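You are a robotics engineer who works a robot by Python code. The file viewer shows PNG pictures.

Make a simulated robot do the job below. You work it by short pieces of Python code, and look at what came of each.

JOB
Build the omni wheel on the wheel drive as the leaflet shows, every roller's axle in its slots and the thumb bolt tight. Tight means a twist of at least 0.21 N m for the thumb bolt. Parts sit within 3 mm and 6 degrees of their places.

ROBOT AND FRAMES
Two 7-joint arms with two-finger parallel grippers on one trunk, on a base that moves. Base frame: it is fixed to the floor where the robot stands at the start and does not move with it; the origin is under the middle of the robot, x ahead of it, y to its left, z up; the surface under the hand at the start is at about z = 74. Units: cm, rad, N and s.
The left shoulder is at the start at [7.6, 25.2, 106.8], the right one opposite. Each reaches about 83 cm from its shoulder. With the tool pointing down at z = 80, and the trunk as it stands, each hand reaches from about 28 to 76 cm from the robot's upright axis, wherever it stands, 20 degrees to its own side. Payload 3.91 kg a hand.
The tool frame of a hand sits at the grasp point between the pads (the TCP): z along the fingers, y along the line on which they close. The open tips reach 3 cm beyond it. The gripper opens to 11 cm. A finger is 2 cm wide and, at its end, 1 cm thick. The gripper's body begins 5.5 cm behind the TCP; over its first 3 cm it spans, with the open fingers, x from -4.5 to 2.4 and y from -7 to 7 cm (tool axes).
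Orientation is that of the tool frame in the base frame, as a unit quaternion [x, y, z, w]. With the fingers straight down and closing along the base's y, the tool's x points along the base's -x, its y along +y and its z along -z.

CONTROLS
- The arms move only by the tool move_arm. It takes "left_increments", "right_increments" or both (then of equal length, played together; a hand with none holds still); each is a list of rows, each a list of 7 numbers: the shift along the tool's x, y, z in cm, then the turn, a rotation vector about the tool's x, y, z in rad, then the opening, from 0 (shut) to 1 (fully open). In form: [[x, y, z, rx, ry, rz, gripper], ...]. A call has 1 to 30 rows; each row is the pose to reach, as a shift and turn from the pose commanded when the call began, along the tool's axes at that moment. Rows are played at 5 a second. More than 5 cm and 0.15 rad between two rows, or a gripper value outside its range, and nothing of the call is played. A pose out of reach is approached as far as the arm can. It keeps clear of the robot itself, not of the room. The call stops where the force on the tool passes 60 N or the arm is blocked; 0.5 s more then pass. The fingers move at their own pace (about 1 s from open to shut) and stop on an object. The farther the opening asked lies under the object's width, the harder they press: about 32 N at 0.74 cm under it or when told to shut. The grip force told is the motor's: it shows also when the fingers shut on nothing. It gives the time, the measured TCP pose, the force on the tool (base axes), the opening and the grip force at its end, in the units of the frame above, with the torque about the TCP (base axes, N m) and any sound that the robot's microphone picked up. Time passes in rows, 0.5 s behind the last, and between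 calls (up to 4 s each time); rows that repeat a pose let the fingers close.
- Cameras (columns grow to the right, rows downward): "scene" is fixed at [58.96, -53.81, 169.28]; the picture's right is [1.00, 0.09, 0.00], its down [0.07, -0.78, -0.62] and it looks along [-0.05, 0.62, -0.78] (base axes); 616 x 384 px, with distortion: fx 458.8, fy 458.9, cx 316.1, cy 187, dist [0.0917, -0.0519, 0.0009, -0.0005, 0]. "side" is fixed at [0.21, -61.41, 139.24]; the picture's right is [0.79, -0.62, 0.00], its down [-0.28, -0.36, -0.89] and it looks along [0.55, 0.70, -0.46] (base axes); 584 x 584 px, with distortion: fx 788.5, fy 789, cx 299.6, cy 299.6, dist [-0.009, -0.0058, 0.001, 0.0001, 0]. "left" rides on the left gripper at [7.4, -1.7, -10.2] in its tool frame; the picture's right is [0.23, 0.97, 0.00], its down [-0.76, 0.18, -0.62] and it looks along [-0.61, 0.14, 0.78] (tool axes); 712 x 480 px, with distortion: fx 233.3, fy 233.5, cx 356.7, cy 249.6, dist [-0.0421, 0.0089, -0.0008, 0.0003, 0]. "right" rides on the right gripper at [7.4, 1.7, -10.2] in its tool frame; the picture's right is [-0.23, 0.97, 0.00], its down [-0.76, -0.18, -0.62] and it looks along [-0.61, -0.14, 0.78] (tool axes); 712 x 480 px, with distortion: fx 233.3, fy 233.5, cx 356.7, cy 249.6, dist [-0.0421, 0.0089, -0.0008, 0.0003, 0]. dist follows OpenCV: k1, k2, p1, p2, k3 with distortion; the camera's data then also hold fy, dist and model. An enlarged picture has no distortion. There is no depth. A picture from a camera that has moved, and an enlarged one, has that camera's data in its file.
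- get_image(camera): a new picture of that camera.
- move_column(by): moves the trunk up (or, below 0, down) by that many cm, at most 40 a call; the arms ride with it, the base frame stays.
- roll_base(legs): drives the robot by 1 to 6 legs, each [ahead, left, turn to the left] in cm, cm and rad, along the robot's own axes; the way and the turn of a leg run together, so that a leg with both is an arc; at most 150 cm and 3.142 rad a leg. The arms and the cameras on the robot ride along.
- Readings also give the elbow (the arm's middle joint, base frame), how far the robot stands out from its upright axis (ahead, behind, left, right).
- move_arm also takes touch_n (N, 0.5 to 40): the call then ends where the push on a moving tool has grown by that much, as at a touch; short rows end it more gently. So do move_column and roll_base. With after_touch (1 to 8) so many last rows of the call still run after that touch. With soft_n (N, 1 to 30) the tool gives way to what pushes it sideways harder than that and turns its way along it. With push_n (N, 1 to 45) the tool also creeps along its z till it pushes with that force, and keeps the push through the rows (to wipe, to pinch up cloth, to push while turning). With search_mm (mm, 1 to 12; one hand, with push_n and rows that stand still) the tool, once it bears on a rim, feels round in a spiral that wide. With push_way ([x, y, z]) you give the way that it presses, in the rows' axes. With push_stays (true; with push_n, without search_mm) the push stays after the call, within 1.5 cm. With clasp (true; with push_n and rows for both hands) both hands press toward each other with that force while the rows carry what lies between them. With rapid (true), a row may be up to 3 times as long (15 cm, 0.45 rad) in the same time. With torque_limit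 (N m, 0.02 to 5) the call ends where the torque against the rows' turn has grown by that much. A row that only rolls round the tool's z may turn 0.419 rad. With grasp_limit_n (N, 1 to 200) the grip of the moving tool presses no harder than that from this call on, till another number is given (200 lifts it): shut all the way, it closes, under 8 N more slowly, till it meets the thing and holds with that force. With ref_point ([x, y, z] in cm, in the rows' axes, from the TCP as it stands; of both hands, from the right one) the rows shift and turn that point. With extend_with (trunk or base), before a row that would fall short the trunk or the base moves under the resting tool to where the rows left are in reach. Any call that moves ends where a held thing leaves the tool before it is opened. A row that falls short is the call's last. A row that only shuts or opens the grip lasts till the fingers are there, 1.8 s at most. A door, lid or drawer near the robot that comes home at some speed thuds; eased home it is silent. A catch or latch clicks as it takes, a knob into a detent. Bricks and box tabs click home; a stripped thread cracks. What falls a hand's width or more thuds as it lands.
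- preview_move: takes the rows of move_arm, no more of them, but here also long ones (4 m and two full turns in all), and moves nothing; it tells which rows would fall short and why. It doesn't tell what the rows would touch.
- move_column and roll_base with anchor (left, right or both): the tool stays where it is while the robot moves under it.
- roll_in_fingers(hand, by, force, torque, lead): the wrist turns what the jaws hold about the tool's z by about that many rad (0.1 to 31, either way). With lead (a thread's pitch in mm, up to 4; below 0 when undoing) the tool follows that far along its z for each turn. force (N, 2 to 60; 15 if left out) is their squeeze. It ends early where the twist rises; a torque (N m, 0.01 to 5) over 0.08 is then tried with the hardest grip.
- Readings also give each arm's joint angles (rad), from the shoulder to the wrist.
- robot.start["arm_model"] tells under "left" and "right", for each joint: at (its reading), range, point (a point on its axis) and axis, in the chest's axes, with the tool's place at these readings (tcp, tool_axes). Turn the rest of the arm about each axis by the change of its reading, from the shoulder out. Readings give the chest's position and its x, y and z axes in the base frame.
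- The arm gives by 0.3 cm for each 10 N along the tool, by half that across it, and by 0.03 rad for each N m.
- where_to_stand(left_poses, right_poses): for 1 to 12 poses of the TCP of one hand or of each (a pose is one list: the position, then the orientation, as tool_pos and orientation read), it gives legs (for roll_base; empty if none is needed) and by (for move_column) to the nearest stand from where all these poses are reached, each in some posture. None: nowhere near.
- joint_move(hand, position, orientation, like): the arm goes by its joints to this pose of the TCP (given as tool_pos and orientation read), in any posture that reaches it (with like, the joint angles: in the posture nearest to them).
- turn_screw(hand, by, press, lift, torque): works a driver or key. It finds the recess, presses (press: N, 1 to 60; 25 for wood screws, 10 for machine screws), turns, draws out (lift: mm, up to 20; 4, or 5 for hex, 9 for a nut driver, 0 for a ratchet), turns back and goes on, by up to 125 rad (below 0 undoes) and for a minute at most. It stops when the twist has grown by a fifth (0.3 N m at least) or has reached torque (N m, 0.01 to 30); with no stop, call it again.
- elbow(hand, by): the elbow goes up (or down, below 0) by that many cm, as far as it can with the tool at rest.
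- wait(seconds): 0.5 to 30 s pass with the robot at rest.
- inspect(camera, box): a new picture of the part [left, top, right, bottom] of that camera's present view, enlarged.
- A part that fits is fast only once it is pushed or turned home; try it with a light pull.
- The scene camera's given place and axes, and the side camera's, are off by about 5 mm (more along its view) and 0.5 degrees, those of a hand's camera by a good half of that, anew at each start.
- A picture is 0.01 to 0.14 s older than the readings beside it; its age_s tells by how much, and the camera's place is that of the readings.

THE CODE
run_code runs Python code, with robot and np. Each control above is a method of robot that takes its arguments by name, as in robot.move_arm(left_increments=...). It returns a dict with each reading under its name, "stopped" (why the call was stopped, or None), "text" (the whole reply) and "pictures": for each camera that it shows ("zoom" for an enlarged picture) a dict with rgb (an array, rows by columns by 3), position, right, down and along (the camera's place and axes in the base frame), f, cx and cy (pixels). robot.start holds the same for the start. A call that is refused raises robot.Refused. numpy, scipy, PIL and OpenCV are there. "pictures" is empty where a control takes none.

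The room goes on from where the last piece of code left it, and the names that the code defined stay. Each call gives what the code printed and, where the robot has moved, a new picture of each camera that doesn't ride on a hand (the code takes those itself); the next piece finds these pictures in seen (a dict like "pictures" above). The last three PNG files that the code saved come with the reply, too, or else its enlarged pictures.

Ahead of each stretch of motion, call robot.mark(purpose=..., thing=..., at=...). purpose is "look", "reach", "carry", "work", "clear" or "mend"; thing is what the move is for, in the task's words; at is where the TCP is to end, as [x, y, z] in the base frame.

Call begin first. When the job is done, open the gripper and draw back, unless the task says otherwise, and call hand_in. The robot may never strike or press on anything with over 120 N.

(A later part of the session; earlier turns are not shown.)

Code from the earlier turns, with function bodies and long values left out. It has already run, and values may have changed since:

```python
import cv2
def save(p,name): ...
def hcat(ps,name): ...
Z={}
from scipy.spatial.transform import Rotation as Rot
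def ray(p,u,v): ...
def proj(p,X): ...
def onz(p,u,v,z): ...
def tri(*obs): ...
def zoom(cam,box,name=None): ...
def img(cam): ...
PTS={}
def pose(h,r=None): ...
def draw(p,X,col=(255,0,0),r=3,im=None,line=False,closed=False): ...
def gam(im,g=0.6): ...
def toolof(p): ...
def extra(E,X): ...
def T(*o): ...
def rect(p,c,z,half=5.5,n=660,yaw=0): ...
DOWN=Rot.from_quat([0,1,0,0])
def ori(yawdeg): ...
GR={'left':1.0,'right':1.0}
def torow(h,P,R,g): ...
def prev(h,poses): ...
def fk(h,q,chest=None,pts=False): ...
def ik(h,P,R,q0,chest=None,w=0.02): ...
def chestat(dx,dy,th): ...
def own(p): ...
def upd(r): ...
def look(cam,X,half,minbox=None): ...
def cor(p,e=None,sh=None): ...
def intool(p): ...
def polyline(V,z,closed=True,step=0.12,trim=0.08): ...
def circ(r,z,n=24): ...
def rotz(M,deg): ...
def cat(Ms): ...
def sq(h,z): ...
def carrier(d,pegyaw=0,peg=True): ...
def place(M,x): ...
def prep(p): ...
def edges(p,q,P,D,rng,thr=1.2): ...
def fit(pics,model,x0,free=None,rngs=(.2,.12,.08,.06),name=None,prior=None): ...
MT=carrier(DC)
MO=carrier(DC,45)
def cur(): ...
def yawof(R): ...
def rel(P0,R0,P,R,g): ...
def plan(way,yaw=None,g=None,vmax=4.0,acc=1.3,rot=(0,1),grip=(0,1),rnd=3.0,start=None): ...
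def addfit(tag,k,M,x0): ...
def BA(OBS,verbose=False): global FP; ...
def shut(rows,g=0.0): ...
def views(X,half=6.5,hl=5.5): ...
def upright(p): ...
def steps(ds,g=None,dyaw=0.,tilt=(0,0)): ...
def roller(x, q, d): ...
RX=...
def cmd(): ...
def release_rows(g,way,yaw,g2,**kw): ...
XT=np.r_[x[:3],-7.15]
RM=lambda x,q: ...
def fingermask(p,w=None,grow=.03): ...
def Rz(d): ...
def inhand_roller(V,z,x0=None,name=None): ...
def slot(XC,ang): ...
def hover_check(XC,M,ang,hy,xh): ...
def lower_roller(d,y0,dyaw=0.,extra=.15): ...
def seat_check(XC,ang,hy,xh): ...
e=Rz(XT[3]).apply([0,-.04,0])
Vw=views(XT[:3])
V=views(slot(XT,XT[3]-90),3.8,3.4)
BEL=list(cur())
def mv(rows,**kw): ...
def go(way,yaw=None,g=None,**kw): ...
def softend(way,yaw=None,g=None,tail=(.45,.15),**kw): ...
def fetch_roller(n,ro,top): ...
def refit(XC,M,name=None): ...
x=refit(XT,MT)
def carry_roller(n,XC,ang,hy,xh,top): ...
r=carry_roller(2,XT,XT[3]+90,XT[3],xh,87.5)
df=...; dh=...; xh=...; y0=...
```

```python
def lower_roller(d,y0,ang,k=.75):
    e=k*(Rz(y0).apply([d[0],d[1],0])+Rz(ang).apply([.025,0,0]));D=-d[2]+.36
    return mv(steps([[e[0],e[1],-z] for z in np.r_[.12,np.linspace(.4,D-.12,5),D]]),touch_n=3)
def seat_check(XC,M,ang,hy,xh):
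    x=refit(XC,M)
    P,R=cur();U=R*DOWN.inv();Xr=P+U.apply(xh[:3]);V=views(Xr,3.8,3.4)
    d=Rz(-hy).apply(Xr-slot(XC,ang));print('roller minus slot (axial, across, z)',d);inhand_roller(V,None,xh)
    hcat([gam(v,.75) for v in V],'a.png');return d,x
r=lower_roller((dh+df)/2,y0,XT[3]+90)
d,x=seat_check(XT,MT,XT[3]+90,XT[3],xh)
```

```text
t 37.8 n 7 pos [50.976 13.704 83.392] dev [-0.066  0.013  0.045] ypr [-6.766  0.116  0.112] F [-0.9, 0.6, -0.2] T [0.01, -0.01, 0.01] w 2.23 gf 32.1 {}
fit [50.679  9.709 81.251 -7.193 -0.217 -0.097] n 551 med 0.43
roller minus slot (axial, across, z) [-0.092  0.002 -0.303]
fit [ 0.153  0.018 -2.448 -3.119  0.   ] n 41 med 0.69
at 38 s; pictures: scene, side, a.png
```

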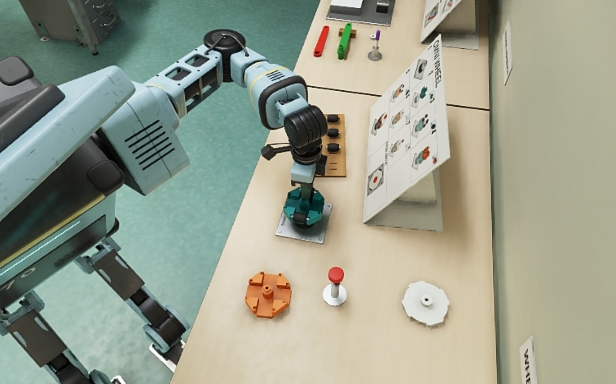

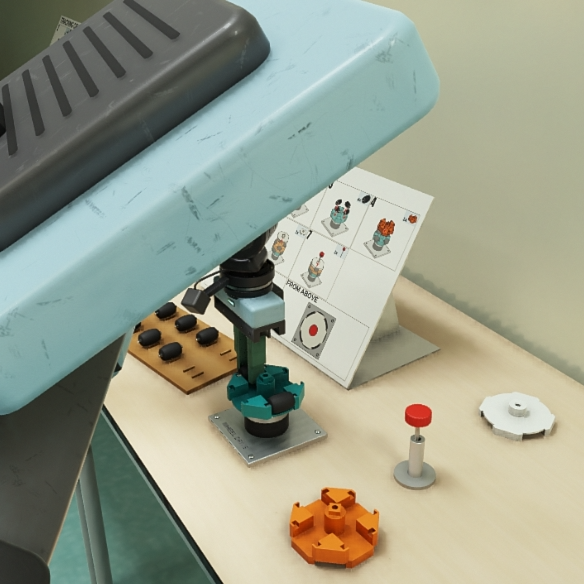

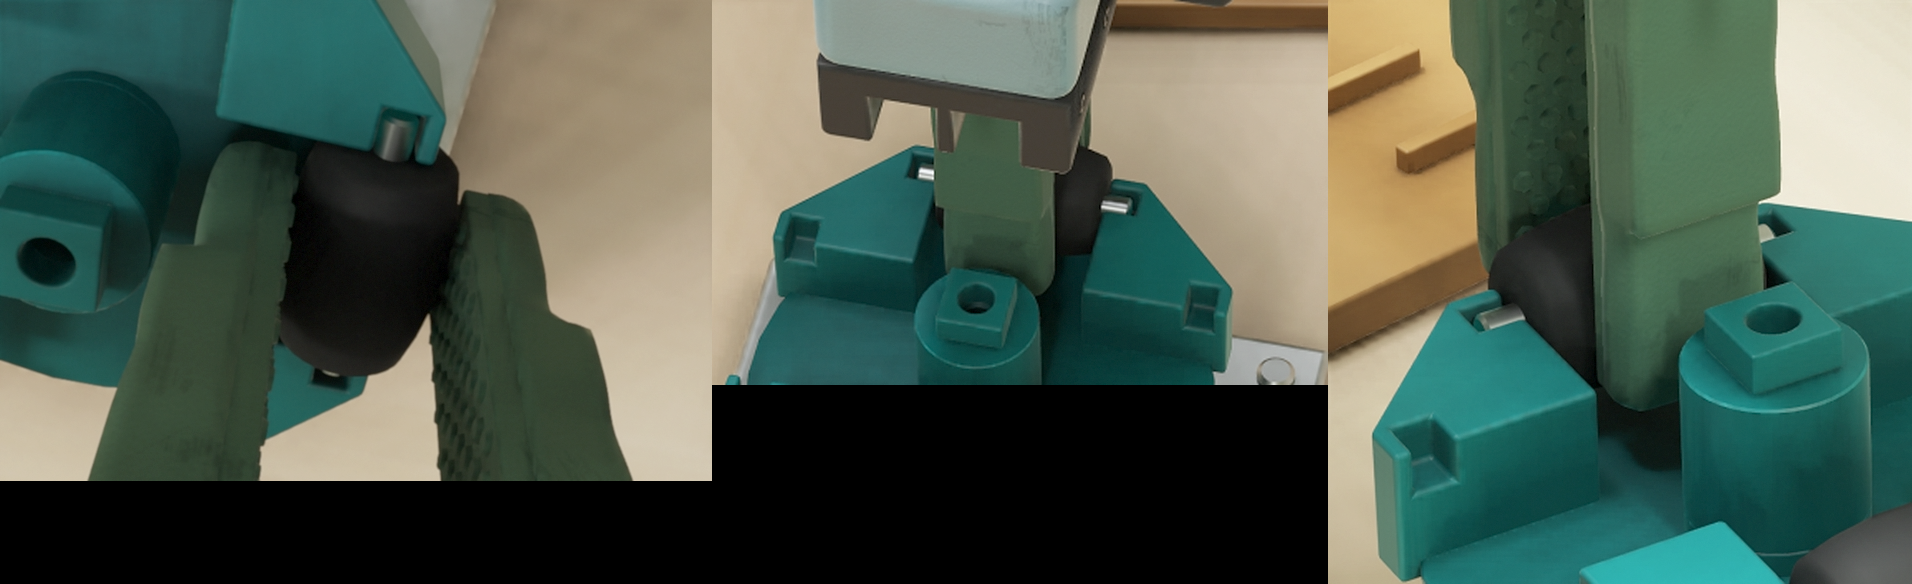

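```python
def release(n):
    robot.mark(purpose='clear',thing='roller %d'%n,at=[float(a) for a in BEL[0]])
    return mv([[0,0,0,0,0,0,.268]])
def fetch_roller(n,ro,top):
    robot.mark(purpose='reach',thing='roller %d'%n,at=[float(ro[0]),float(ro[1]),78.35])
    P,R=BEL
    rows=softend([[P[0],P[1],top],[ro[0],ro[1],top-2],[ro[0],ro[1],78.35]],4.35,.34,tail=(.8,.25),rot=(.22,.88),grip=(.3,.5),rnd=2.5,acc=1.0)
    r=mv(shut(rows))
    P,R=cur();V=views(P-[0,0,2.3],3.5,3.2)
    xr=fit(V[1:],RM,list(ro)+[0],prior=np.array([.3,.3,.1,2,1.5]))
    xh=inhand_roller(V,np.clip(xr[2],76.02,76.12)-(P[2]+BEL[0][2])/2,name='c.png')
    assert not r['stopped'] and 2.1<r['left_gripper_width']<2.45 and abs(xh[0])<.4
    return xh
release(2)
xh=fetch_roller(3,RX[1],88)
P,R=BEL
print(robot.preview_move(left_increments=[rel(P,R,p,ori(y),0) for p,y in[([P[0],P[1],87],10),([46.7,10.2,88],83),([46.7,10.2,83],83)]])['text'])
x=refit(XT,MT,'a.png')
```

```text
t 38.4 n 1 pos [50.976 13.711 83.385] dev [-0.043  0.016  0.023] ypr [-6.759  0.116  0.113] F [-0.4, 0.0, 0.8] T [0.01, -0.03, 0.02] w 2.94 gf 0.0 {'left_mean force': [-0.12, 0.04, -0.31], 'right_mean force': [0.45, 0.09, 0.14]}
t 42.1 n 15 pos [49.214 32.477 78.329] dev [ 0.027 -0.105 -0.021] ypr [ 4.484  0.005 -0.279] F [-0.4, 0.6, 0.1] T [0.04, 0.0, -0.05] w 2.24 gf 32.0 {}
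fit [49.2   32.48  76.056  3.73   0.236] n 85 med 0.78
fit [-0.094  0.    -2.28  -0.233  0.   ] n 42 med 0.43
every row is in reach
fit [50.671  9.662 81.246 -7.119 -0.127 -0.085] n 629 med 0.46
at 43 s; pictures: scene, side, c.png, a.png
```

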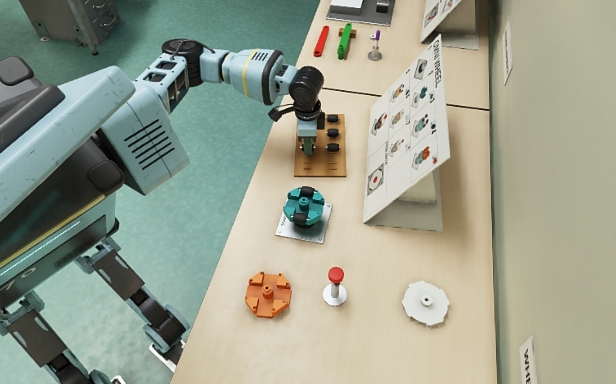

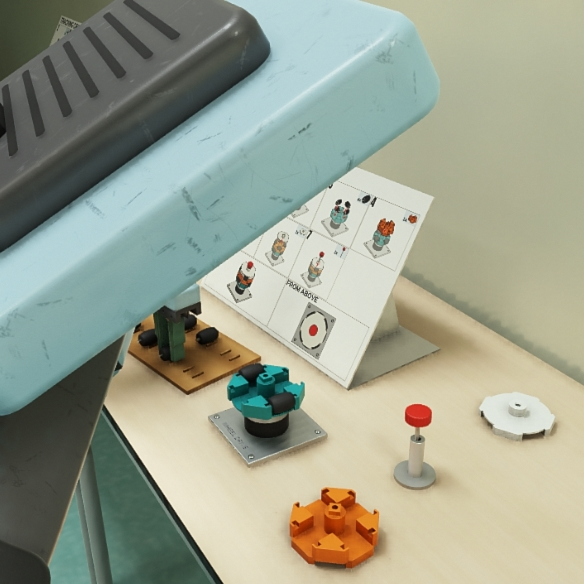

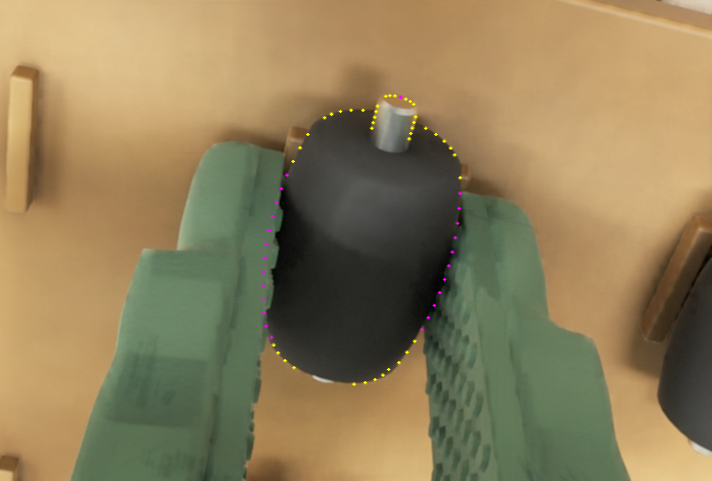

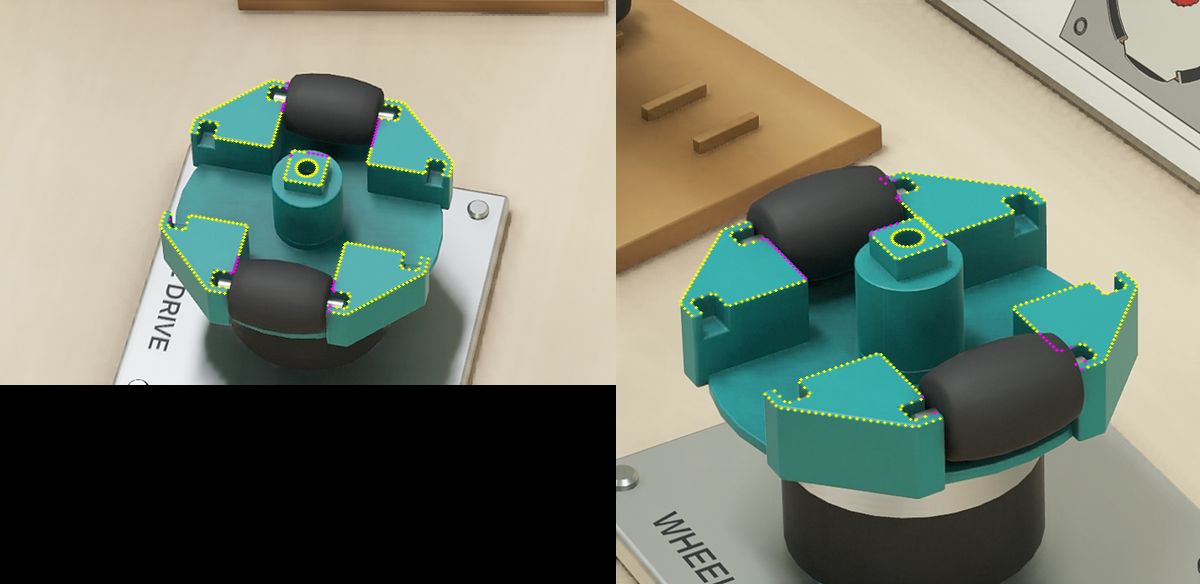

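```python
XT=x[:4].copy()
r=carry_roller(3,XT,XT[3]+180,XT[3]+90,xh,88)
if not r['stopped']: dh,df,dyaw,y0,xh=hover_check(XT,MT,XT[3]+180,XT[3]+90,xh)
```

```text
t 46.9 n 18 pos [46.673 10.098 84.788] dev [-0.02  -0.157 -0.038] ypr [82.906 -0.261 -0.115] F [-0.6, 0.5, -0.6] T [0.0, 0.0, 0.03] w 2.24 gf 32.1 {}
fit [-0.112 -0.005 -2.28  -0.641  0.   ] n 42 med 0.42
fit [ -0.022  -3.989  -3.554 -90.133   0.216   0.372] n 353 med 0.39
fit [46.715 10.005 82.594 81.897  1.084] n 70 med 0.93
to go (axial, across, z) hand cam [ 0.105  0.004 -1.258] dyaw 0.51 | fixed cams [ 0.151  0.021 -1.348] dyaw 0.98 pitch 1.08
at 47 s; pictures: scene, side, a.png, b.png
```

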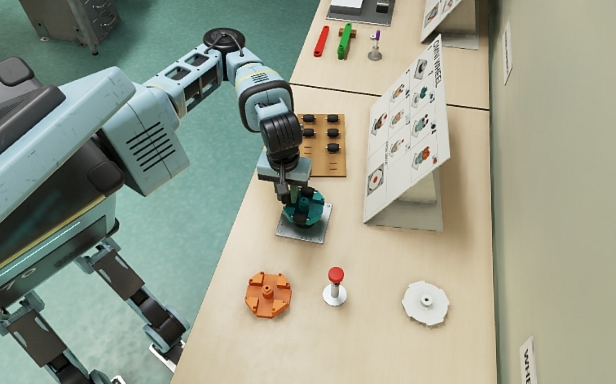

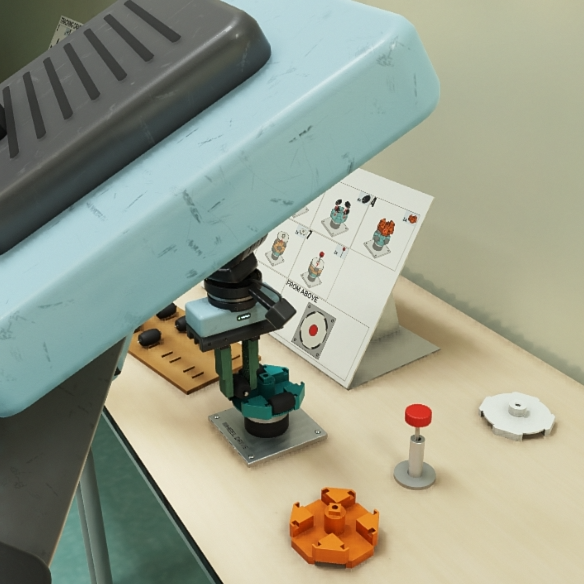

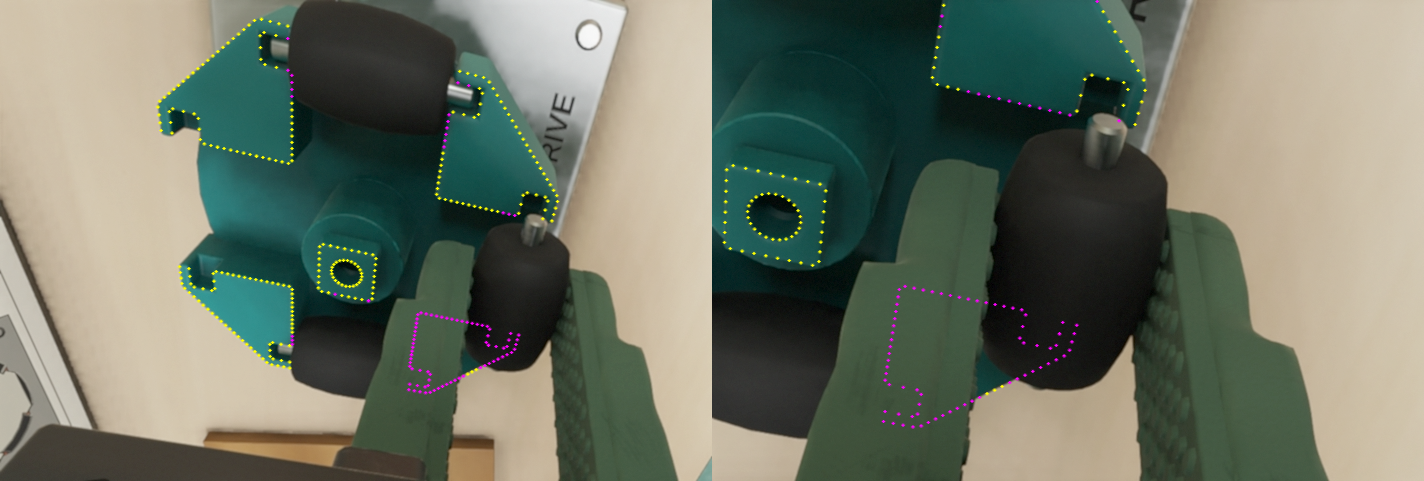

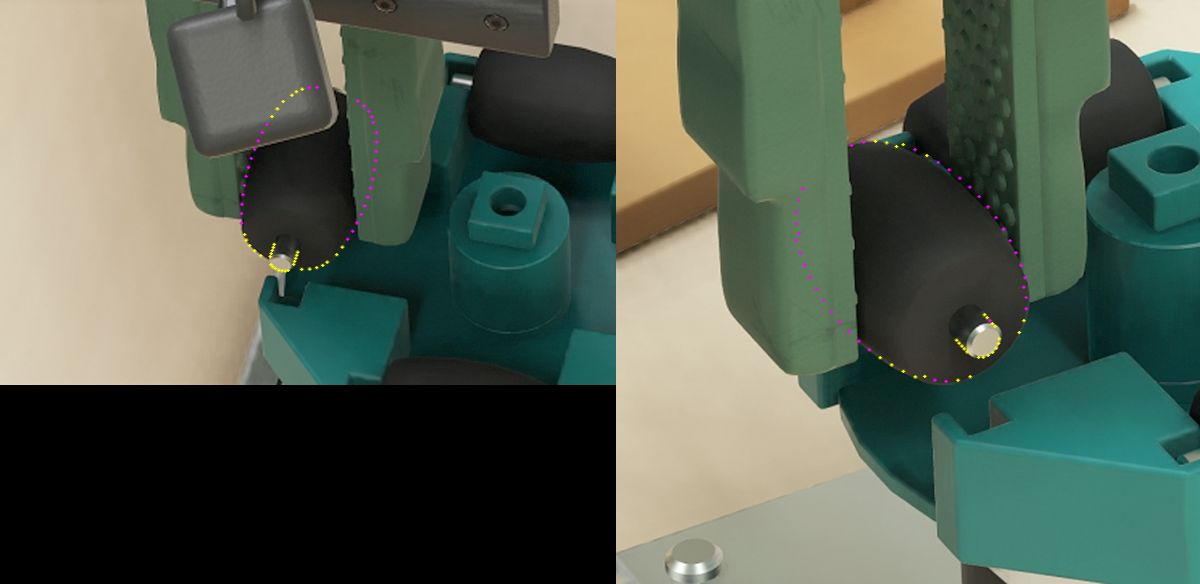

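```python
r=lower_roller((dh+df)/2,y0,XT[3]+180)
d,x=seat_check(XT,MT,XT[3]+180,XT[3]+90,xh)
```

```text
t 48.6 n 7 pos [46.659 10.367 83.173] dev [-0.008  0.074  0.024] ypr [82.894 -0.239 -0.134] F [-0.1, 0.2, 0.6] T [0.01, -0.03, -0.01] w 2.24 gf 32.0 {}
fit [50.665  9.668 81.252 -8.21  -0.009  0.095] n 485 med 0.43
roller minus slot (axial, across, z) [ 0.1    0.068 -0.353]
fit [  0.062   0.088  -2.28  -13.14    0.   ] n 44 med 1.7
at 49 s; pictures: scene, side, a.png
```

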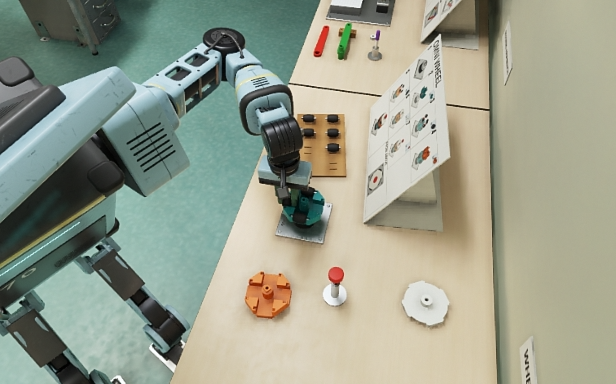

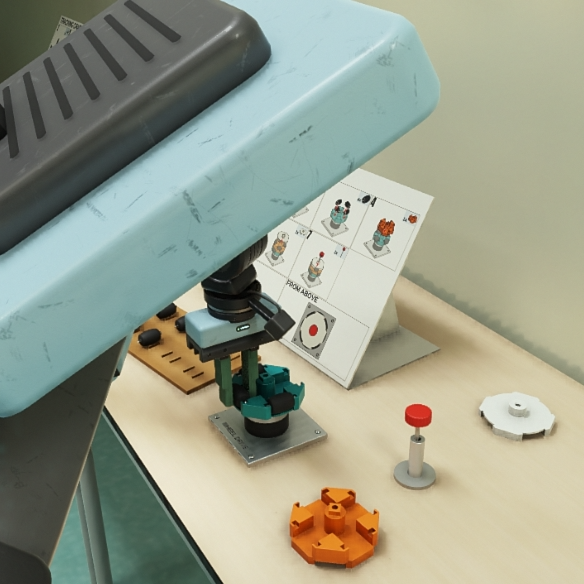

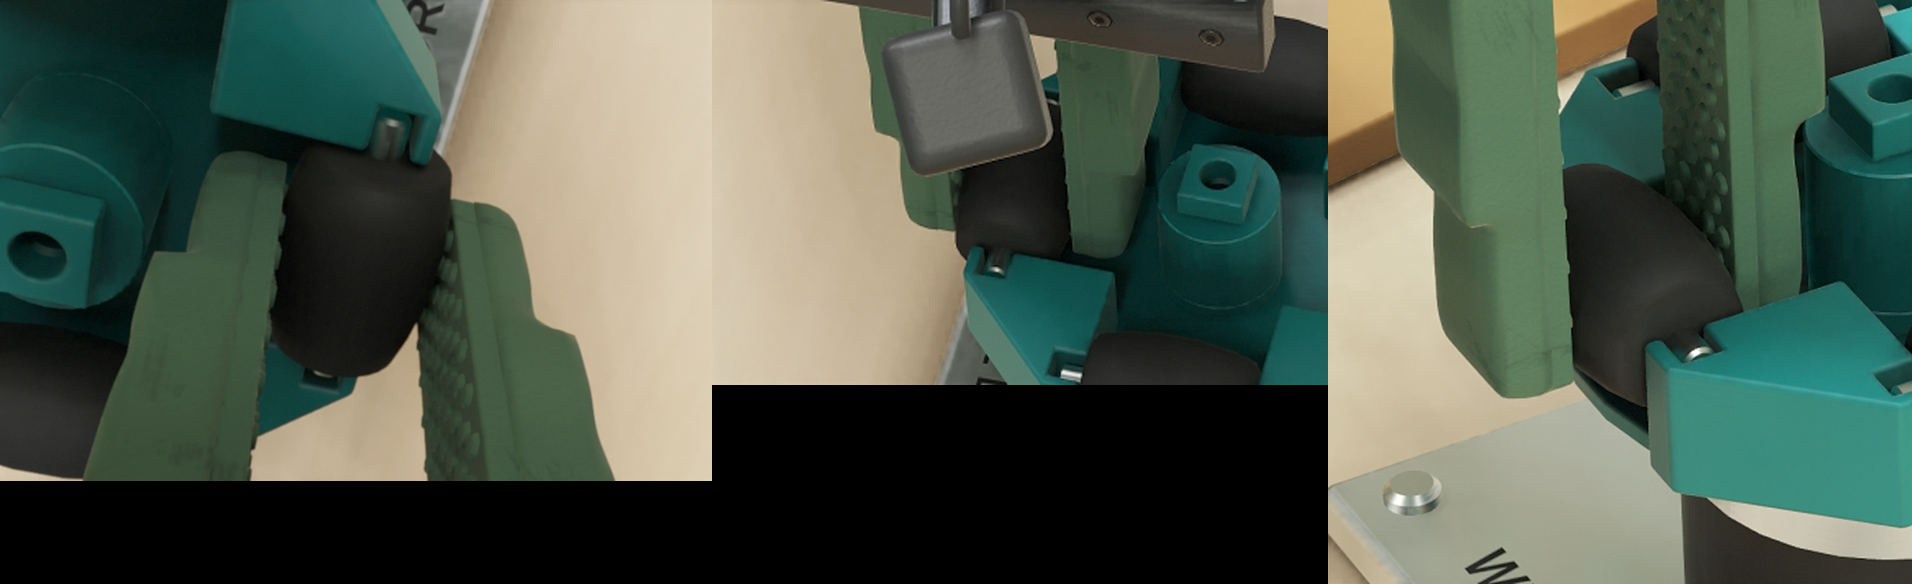

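```python
release(3)
xh=fetch_roller(4,RX[5],88)
x=refit(XT,MT,'c.png');assert max(abs(x[4:]))<1
XT=x[:4].copy()
r=carry_roller(4,XT,XT[3],XT[3]+90,xh,88)
if not r['stopped']: dh,df,dyaw,y0,xh=hover_check(XT,MT,XT[3],XT[3]+90,xh)
```

```text
t 49.2 n 1 pos [46.67  10.37  83.167] dev [0.006 0.051 0.009] ypr [82.893 -0.239 -0.135] F [-0.3, 0.3, -0.9] T [-0.02, 0.03, -0.03] w 2.94 gf 0.1 {'left_mean force': [-0.13, -0.24, 0.14], 'right_mean force': [-0.34, -0.13, 0.04]}
t 54.0 n 21 pos [56.188 33.139 78.229] dev [ 0.032 -0.006 -0.12 ] ypr [ 4.547  0.165 -0.203] F [0.1, 0.9, 0.5] T [0.01, 0.0, -0.02] w 2.22 gf 31.8 {}
fit [56.184 33.178 76.07   6.217  0.506] n 80 med 0.86
fit [ 0.041  0.014 -2.198  0.737  0.   ] n 40 med 0.77
fit [50.666  9.682 81.246 -8.195 -0.177 -0.075] n 584 med 0.44
t 59.1 n 19 pos [54.604  9.067 84.796] dev [-0.048  0.001  0.051] ypr [81.98   0.107 -0.088] F [-1.0, 0.0, 0.0] T [-0.01, 0.0, 0.0] w 2.22 gf 32.0 {}
fit [ 0.012  0.019 -2.198  0.992  0.   ] n 41 med 0.8
fit [  0.031   3.992  -3.499 -90.158  -0.122   0.047] n 380 med 0.39
fit [54.601  9.057 82.656 83.589  1.028] n 66 med 0.53
to go (axial, across, z) hand cam [ 0.006 -0.02  -1.292] dyaw -1.15 | fixed cams [ 0.058 -0.006 -1.41 ] dyaw -1.78 pitch 1.03
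at 59 s; pictures: scene, side, c.png, a.png, b.png
```

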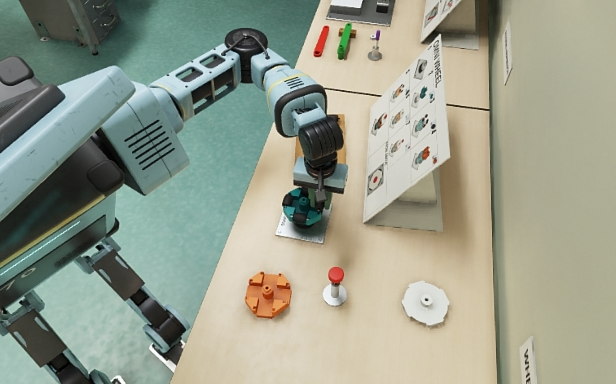

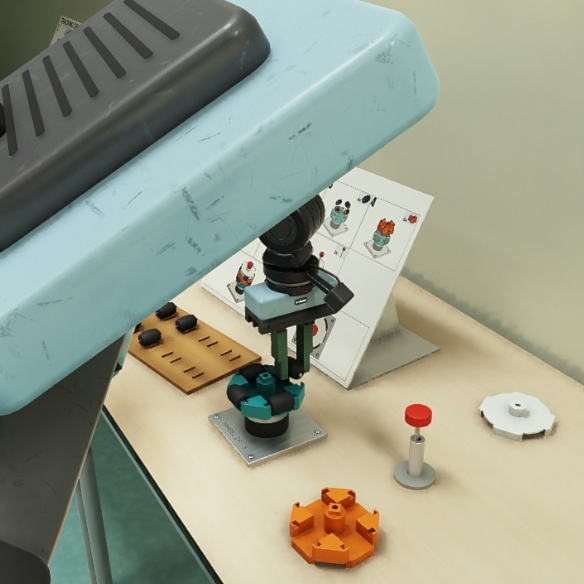

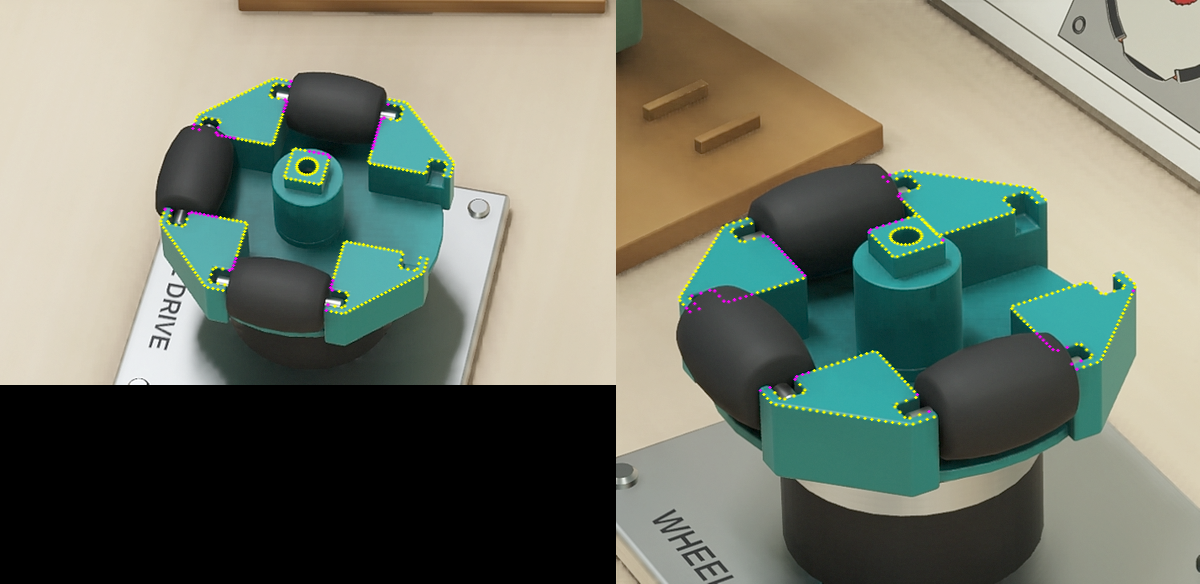

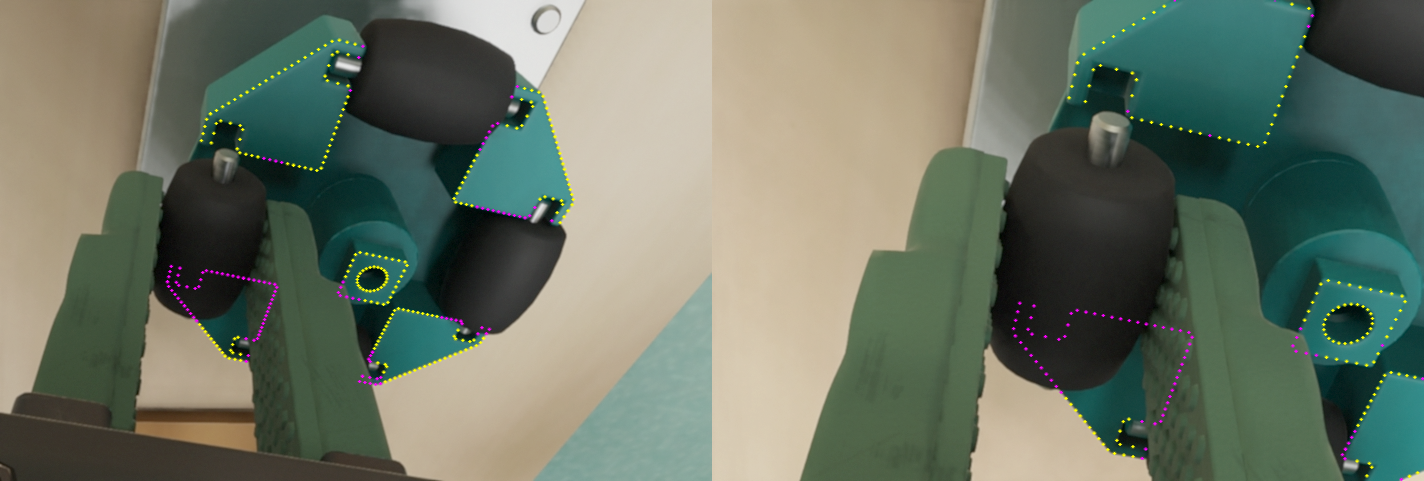

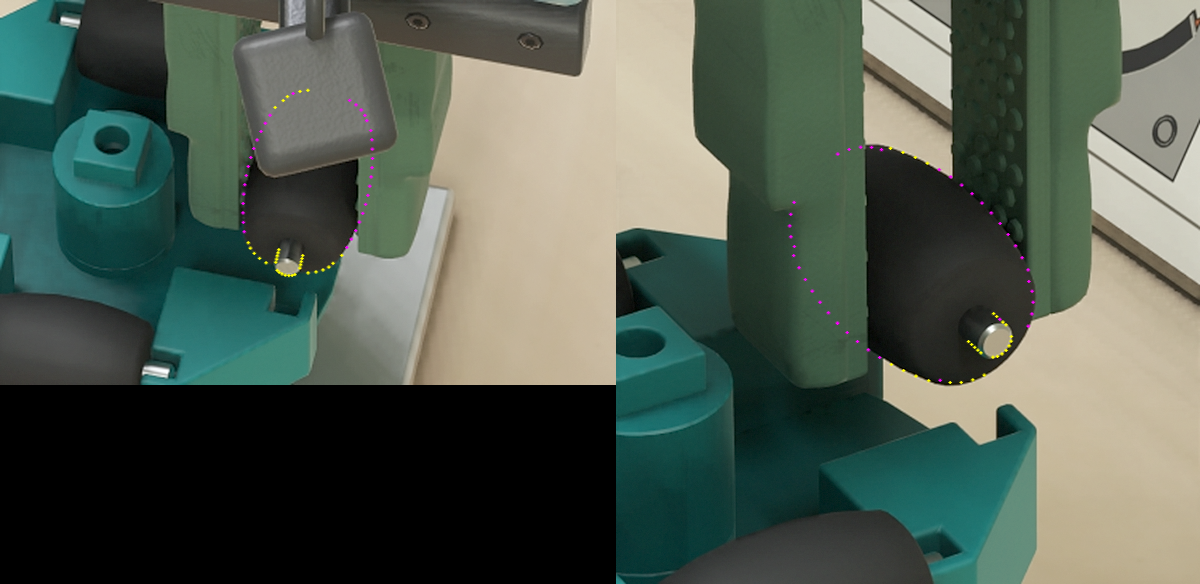

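```python
def lower_roller(d,y0,ang,k=.6,dyaw=0.):
    e=k*(Rz(y0).apply([d[0],d[1],0])+Rz(ang).apply([.025,0,0]));D=-d[2]+.34
    return mv(steps([[e[0],e[1],-z] for z in np.r_[.12,np.linspace(.4,D-.12,5),D]],dyaw=dyaw),touch_n=3)
r=lower_roller((dh+df)/2,y0,XT[3],dyaw=-1.4)
d,x=seat_check(XT,MT,XT[3],XT[3]+90,xh)
Vo=[look(c,PTS['ohole']-[0,0,2],6) for c in('scene','side')]
xo=fit(Vo+[Z['L2o']],lambda x,q:place(MO,x),list(PTS['ohole']-[0,0,1.477])+[-1.4],name='b.png')
```

```text
t 60.7 n 7 pos [54.66   9.097 83.214] dev [0.001 0.012 0.142] ypr [80.954  0.048 -0.063] F [-1.2, 0.7, 0.7] T [0.01, 0.06, 0.01] w 2.22 gf 32.2 {}
fit [50.662  9.658 81.252 -8.374 -0.103 -0.013] n 415 med 0.44
roller minus slot (axial, across, z) [ 0.001 -0.03  -0.231]
fit [ 0.139  0.034 -2.198 -0.731  0.   ] n 39 med 1.45
fit [ 44.881 -11.063  76.925  -1.407] n 981 med 0.53
at 61 s; pictures: scene, side, a.png, b.png
```

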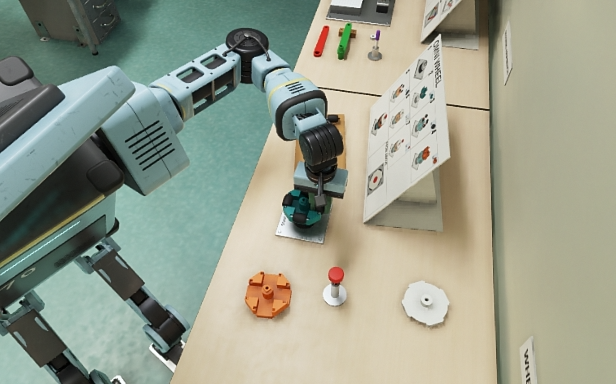

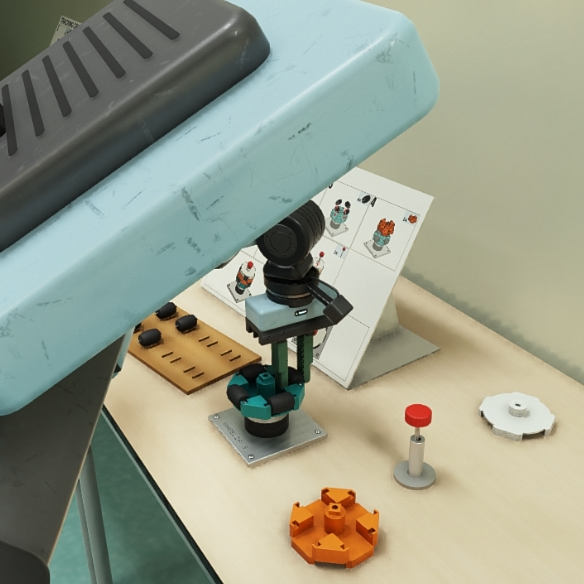

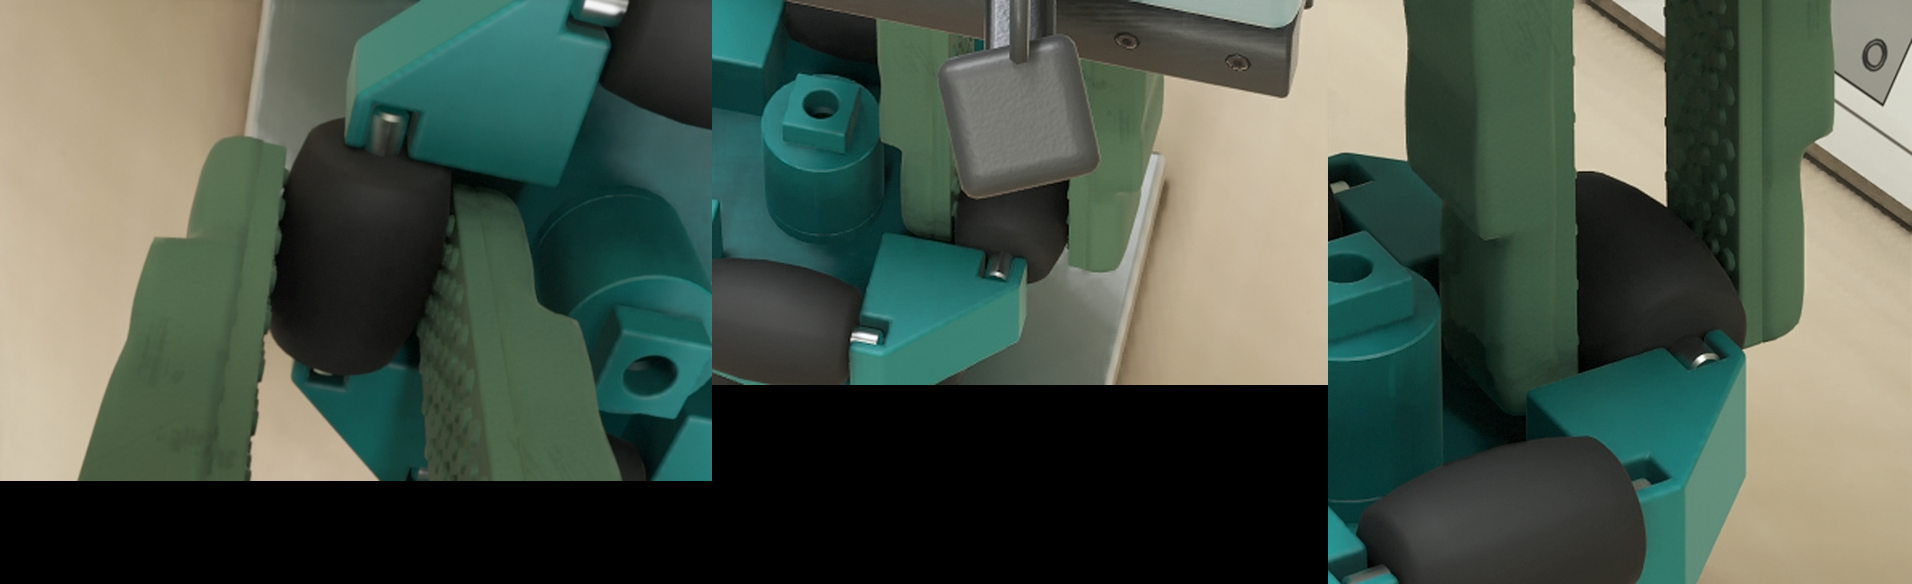

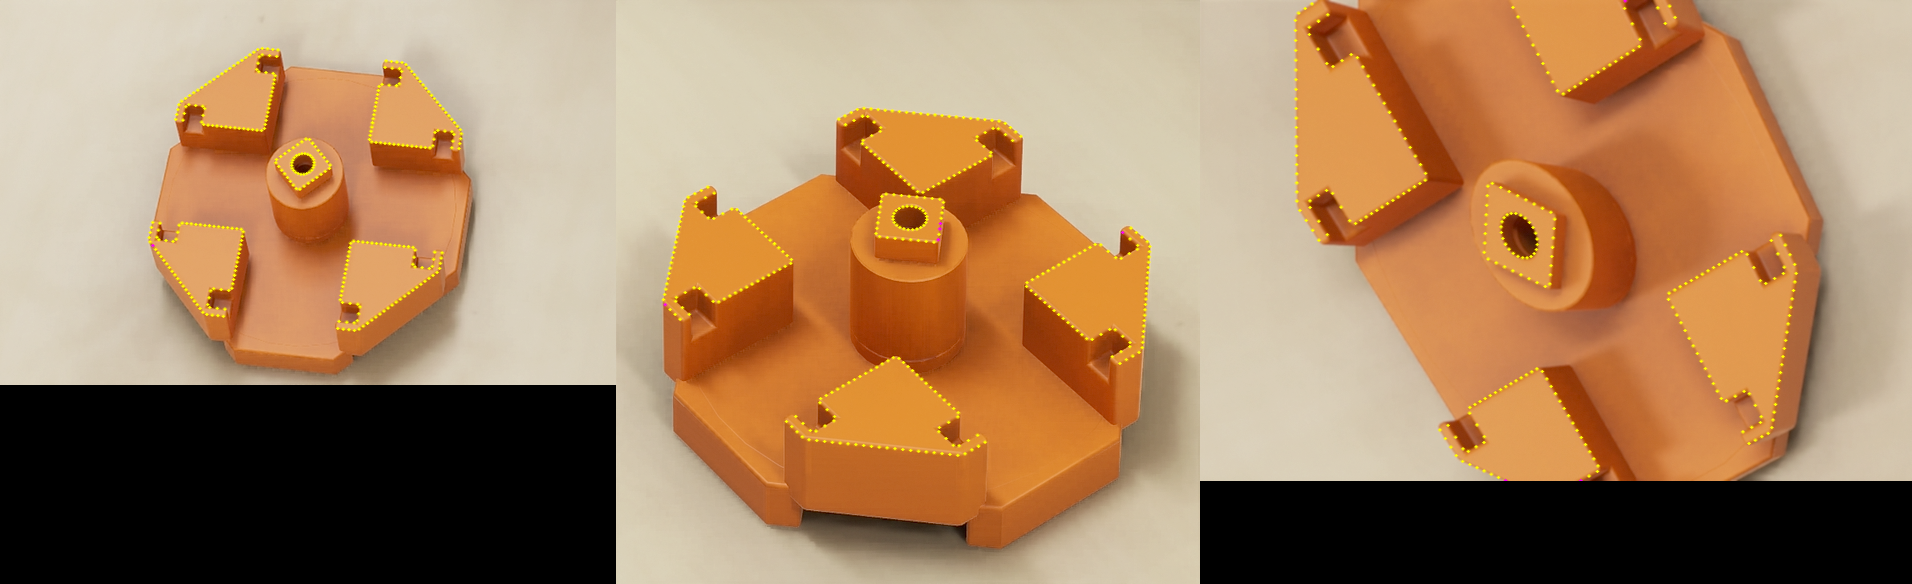

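```python
release(4)
robot.mark(purpose='reach',thing='orange roller carrier',at=[float(xo[0]),float(xo[1]),78.55])
P,R=BEL
rows=softend([[P[0],P[1],88.7],[xo[0],xo[1],87.5],[xo[0],xo[1],78.55]],xo[3]+.2,.42,tail=(.8,.25),rot=(.22,.8),grip=(.3,.5),rnd=2.5,acc=1.0)
pv=robot.preview_move(left_increments=rows)['text'];print(pv);assert 'every row' in pv
r=mv(shut(rows))
V=views(xo[:3])
xh=fit([upright(V[0])],lambda x,q:place(MO,x),[0,0,-1.62,0,0,0],rngs=(.3,.2,.1,.06,.05),name='a.png')
x=refit(XT,MT,'b.png')
```

```text
t 61.3 n 1 pos [54.66   9.093 83.106] dev [ 0.     0.004 -0.016] ypr [80.554 -0.022  0.014] F [0.0, 0.2, 0.0] T [-0.01, 0.02, -0.02] w 2.94 gf 0.2 {'left_mean force': [-0.29, 0.3, -0.38], 'right_mean force': [-0.31, -0.21, -0.04]}
every row is in reach
t 67.0 n 25 pos [ 44.966 -11.017  78.492] dev [ 0.085  0.046 -0.058] ypr [-1.06  -0.105  0.181] F [1.2, 0.1, 0.1] T [0.02, 0.03, -0.01] w 2.33 gf 31.9 {}
fit [-0.108 -0.012 -1.645 -0.421 -0.288  0.49 ] n 237 med 0.37
fit [50.667  9.68  81.241 -8.497 -0.14  -0.045] n 411 med 0.46
at 67 s; pictures: scene, side, a.png, b.png
```

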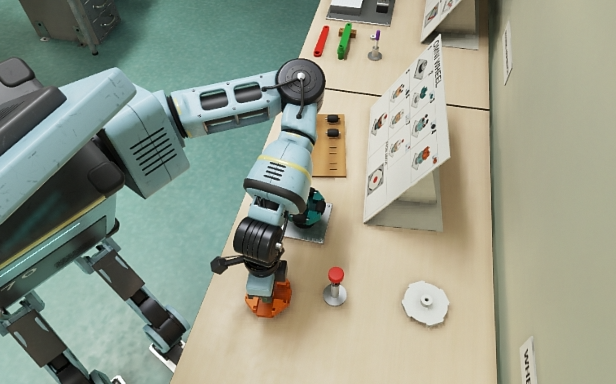

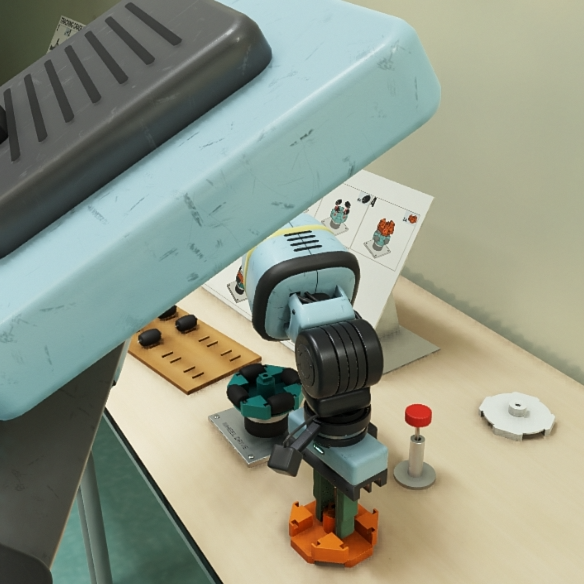

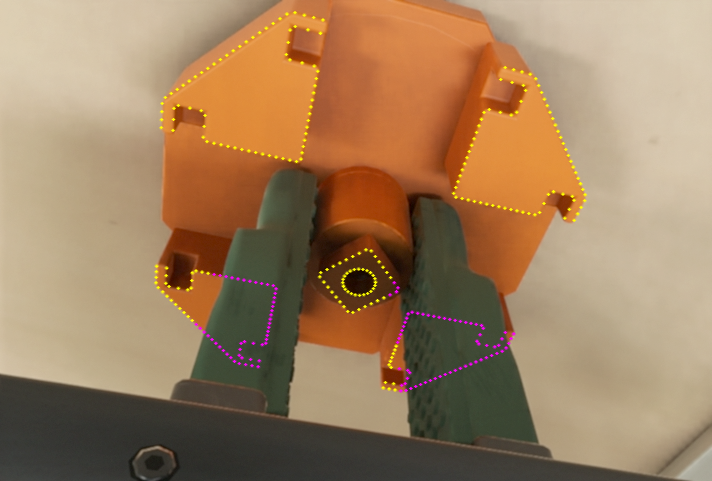

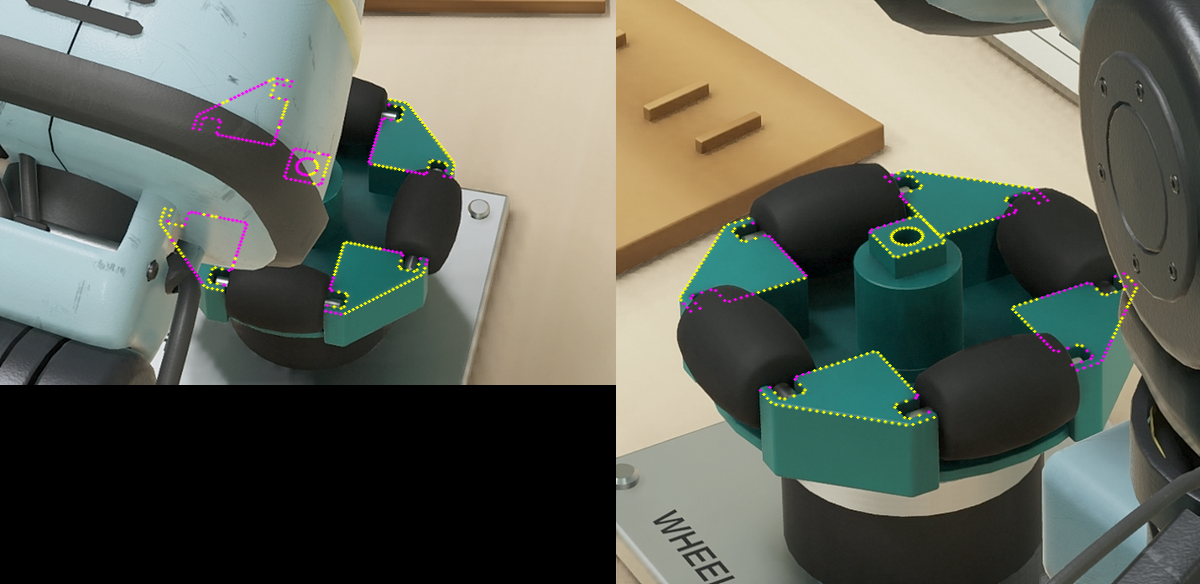

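```python
XT=x[:4].copy();yaw=XT[3]+45+.4;Pt=np.r_[XT[:2],0]-Rz(yaw).apply(xh[:3])
robot.mark(purpose='carry',thing='orange roller carrier',at=[float(Pt[0]),float(Pt[1]),85.7])
P,R=BEL
rows=softend([[P[0],P[1],89],[Pt[0],Pt[1],89.5],[Pt[0],Pt[1],86.95]],yaw,rot=(.15,.88),vmax=2.5,acc=.6)
r=mv(rows)
P,R=cur();x0=list(P+Rz(yaw).apply(xh[:3]))+[yaw-.4,0,0]
V=views(x0[:3])
x=fit(V[1:],lambda x,q:place(MO,x),x0,name='a.png')
xh=fit([upright(V[0])],lambda x,q:place(MO,x),xh,name='b.png');print(XT)
```

```text
t 71.5 n 21 pos [50.724  9.775 86.863] dev [-0.022  0.021 -0.087] ypr [36.715  0.301  0.017] F [0.9, 0.8, -1.4] T [-0.03, -0.06, 0.01] w 2.32 gf 31.5 {}
fit [50.741  9.725 85.236 36.257 -0.392  0.25 ] n 461 med 0.43
fit [-0.102 -0.008 -1.649 -0.435 -0.206  0.302] n 235 med 0.52
[50.667  9.68  81.241 -8.497]
at 72 s; pictures: scene, side, a.png, b.png
```

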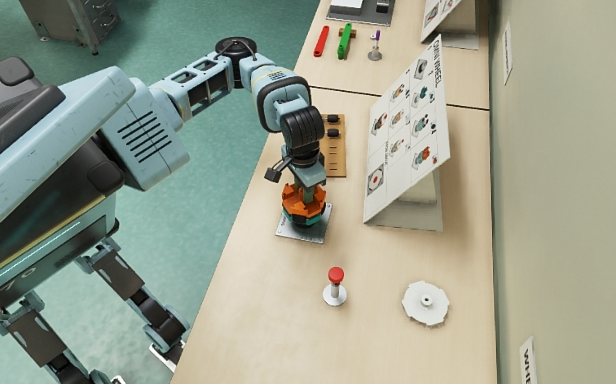

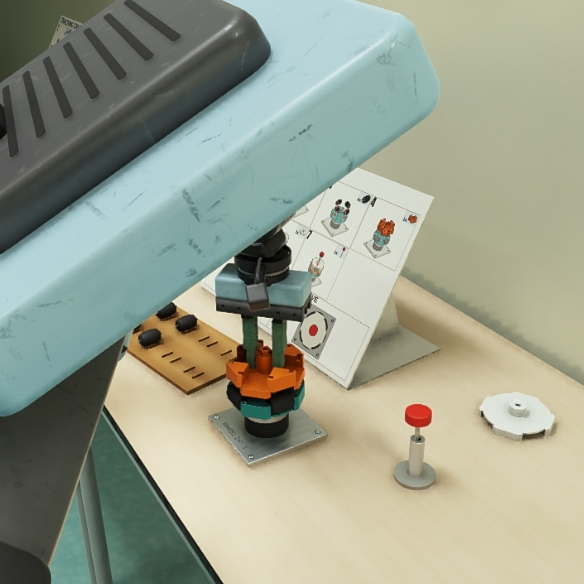

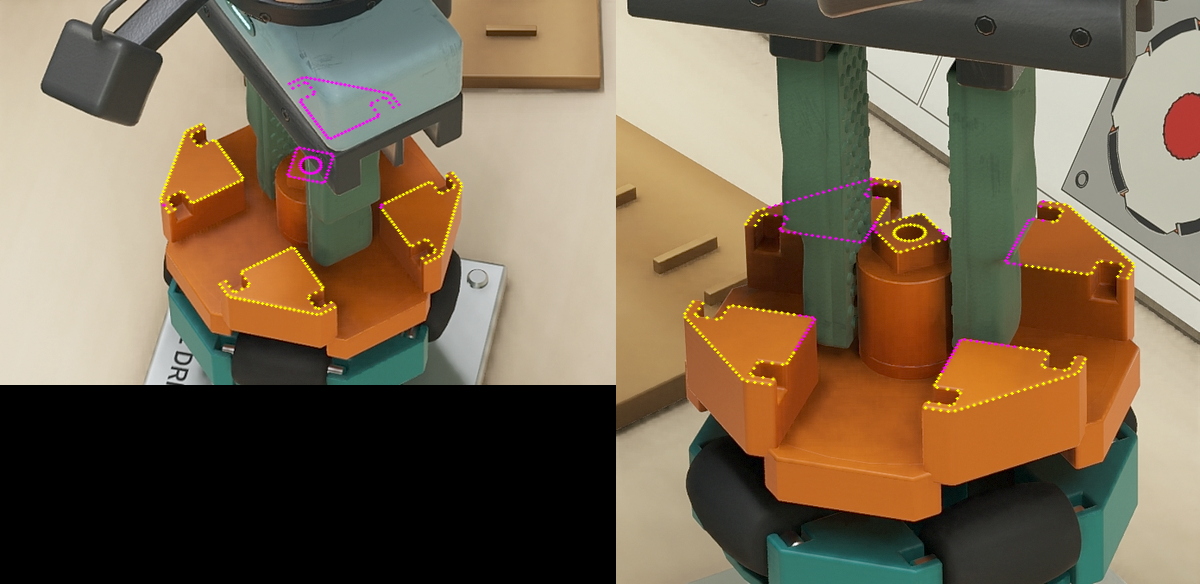

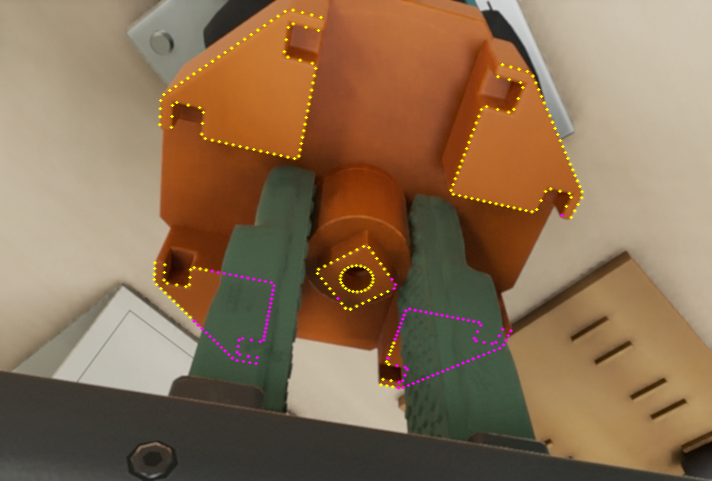

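```python
e=[-.055,-.035]
r=mv(steps([[e[0],e[1],-z] for z in(.15,.4,.6,.8,1.0,1.2,1.4,1.6)],dyaw=.3),touch_n=10)
P,R=cur();x0=list(P+Rz(yaw).apply(xh[:3]))+[yaw-.4,0,0];V=views(x0[:3])
x=fit(V[1:],lambda x,q:place(MO,x),x0,name='a.png')
xh=fit([upright(V[0])],lambda x,q:place(MO,x),xh)
hcat([look('side',[50.67,9.7,81.5],6),look('scene',[50.67,9.7,81.5],6)],'b.png')
```

```text
t 73.4 n 8 pos [50.702  9.685 85.726] dev [ 0.014 -0.045  0.154] ypr [37.094  0.007 -0.003] F [-1.4, 0.3, 7.2] T [0.08, 0.03, 0.01] w 2.32 gf 31.7 {}
fit [50.702  9.678 84.058 36.792 -0.199  0.09 ] n 460 med 0.42
fit [-0.102 -0.007 -1.647 -0.419 -0.181  0.343] n 237 med 0.53
at 73 s; pictures: scene, side, a.png, b.png
```

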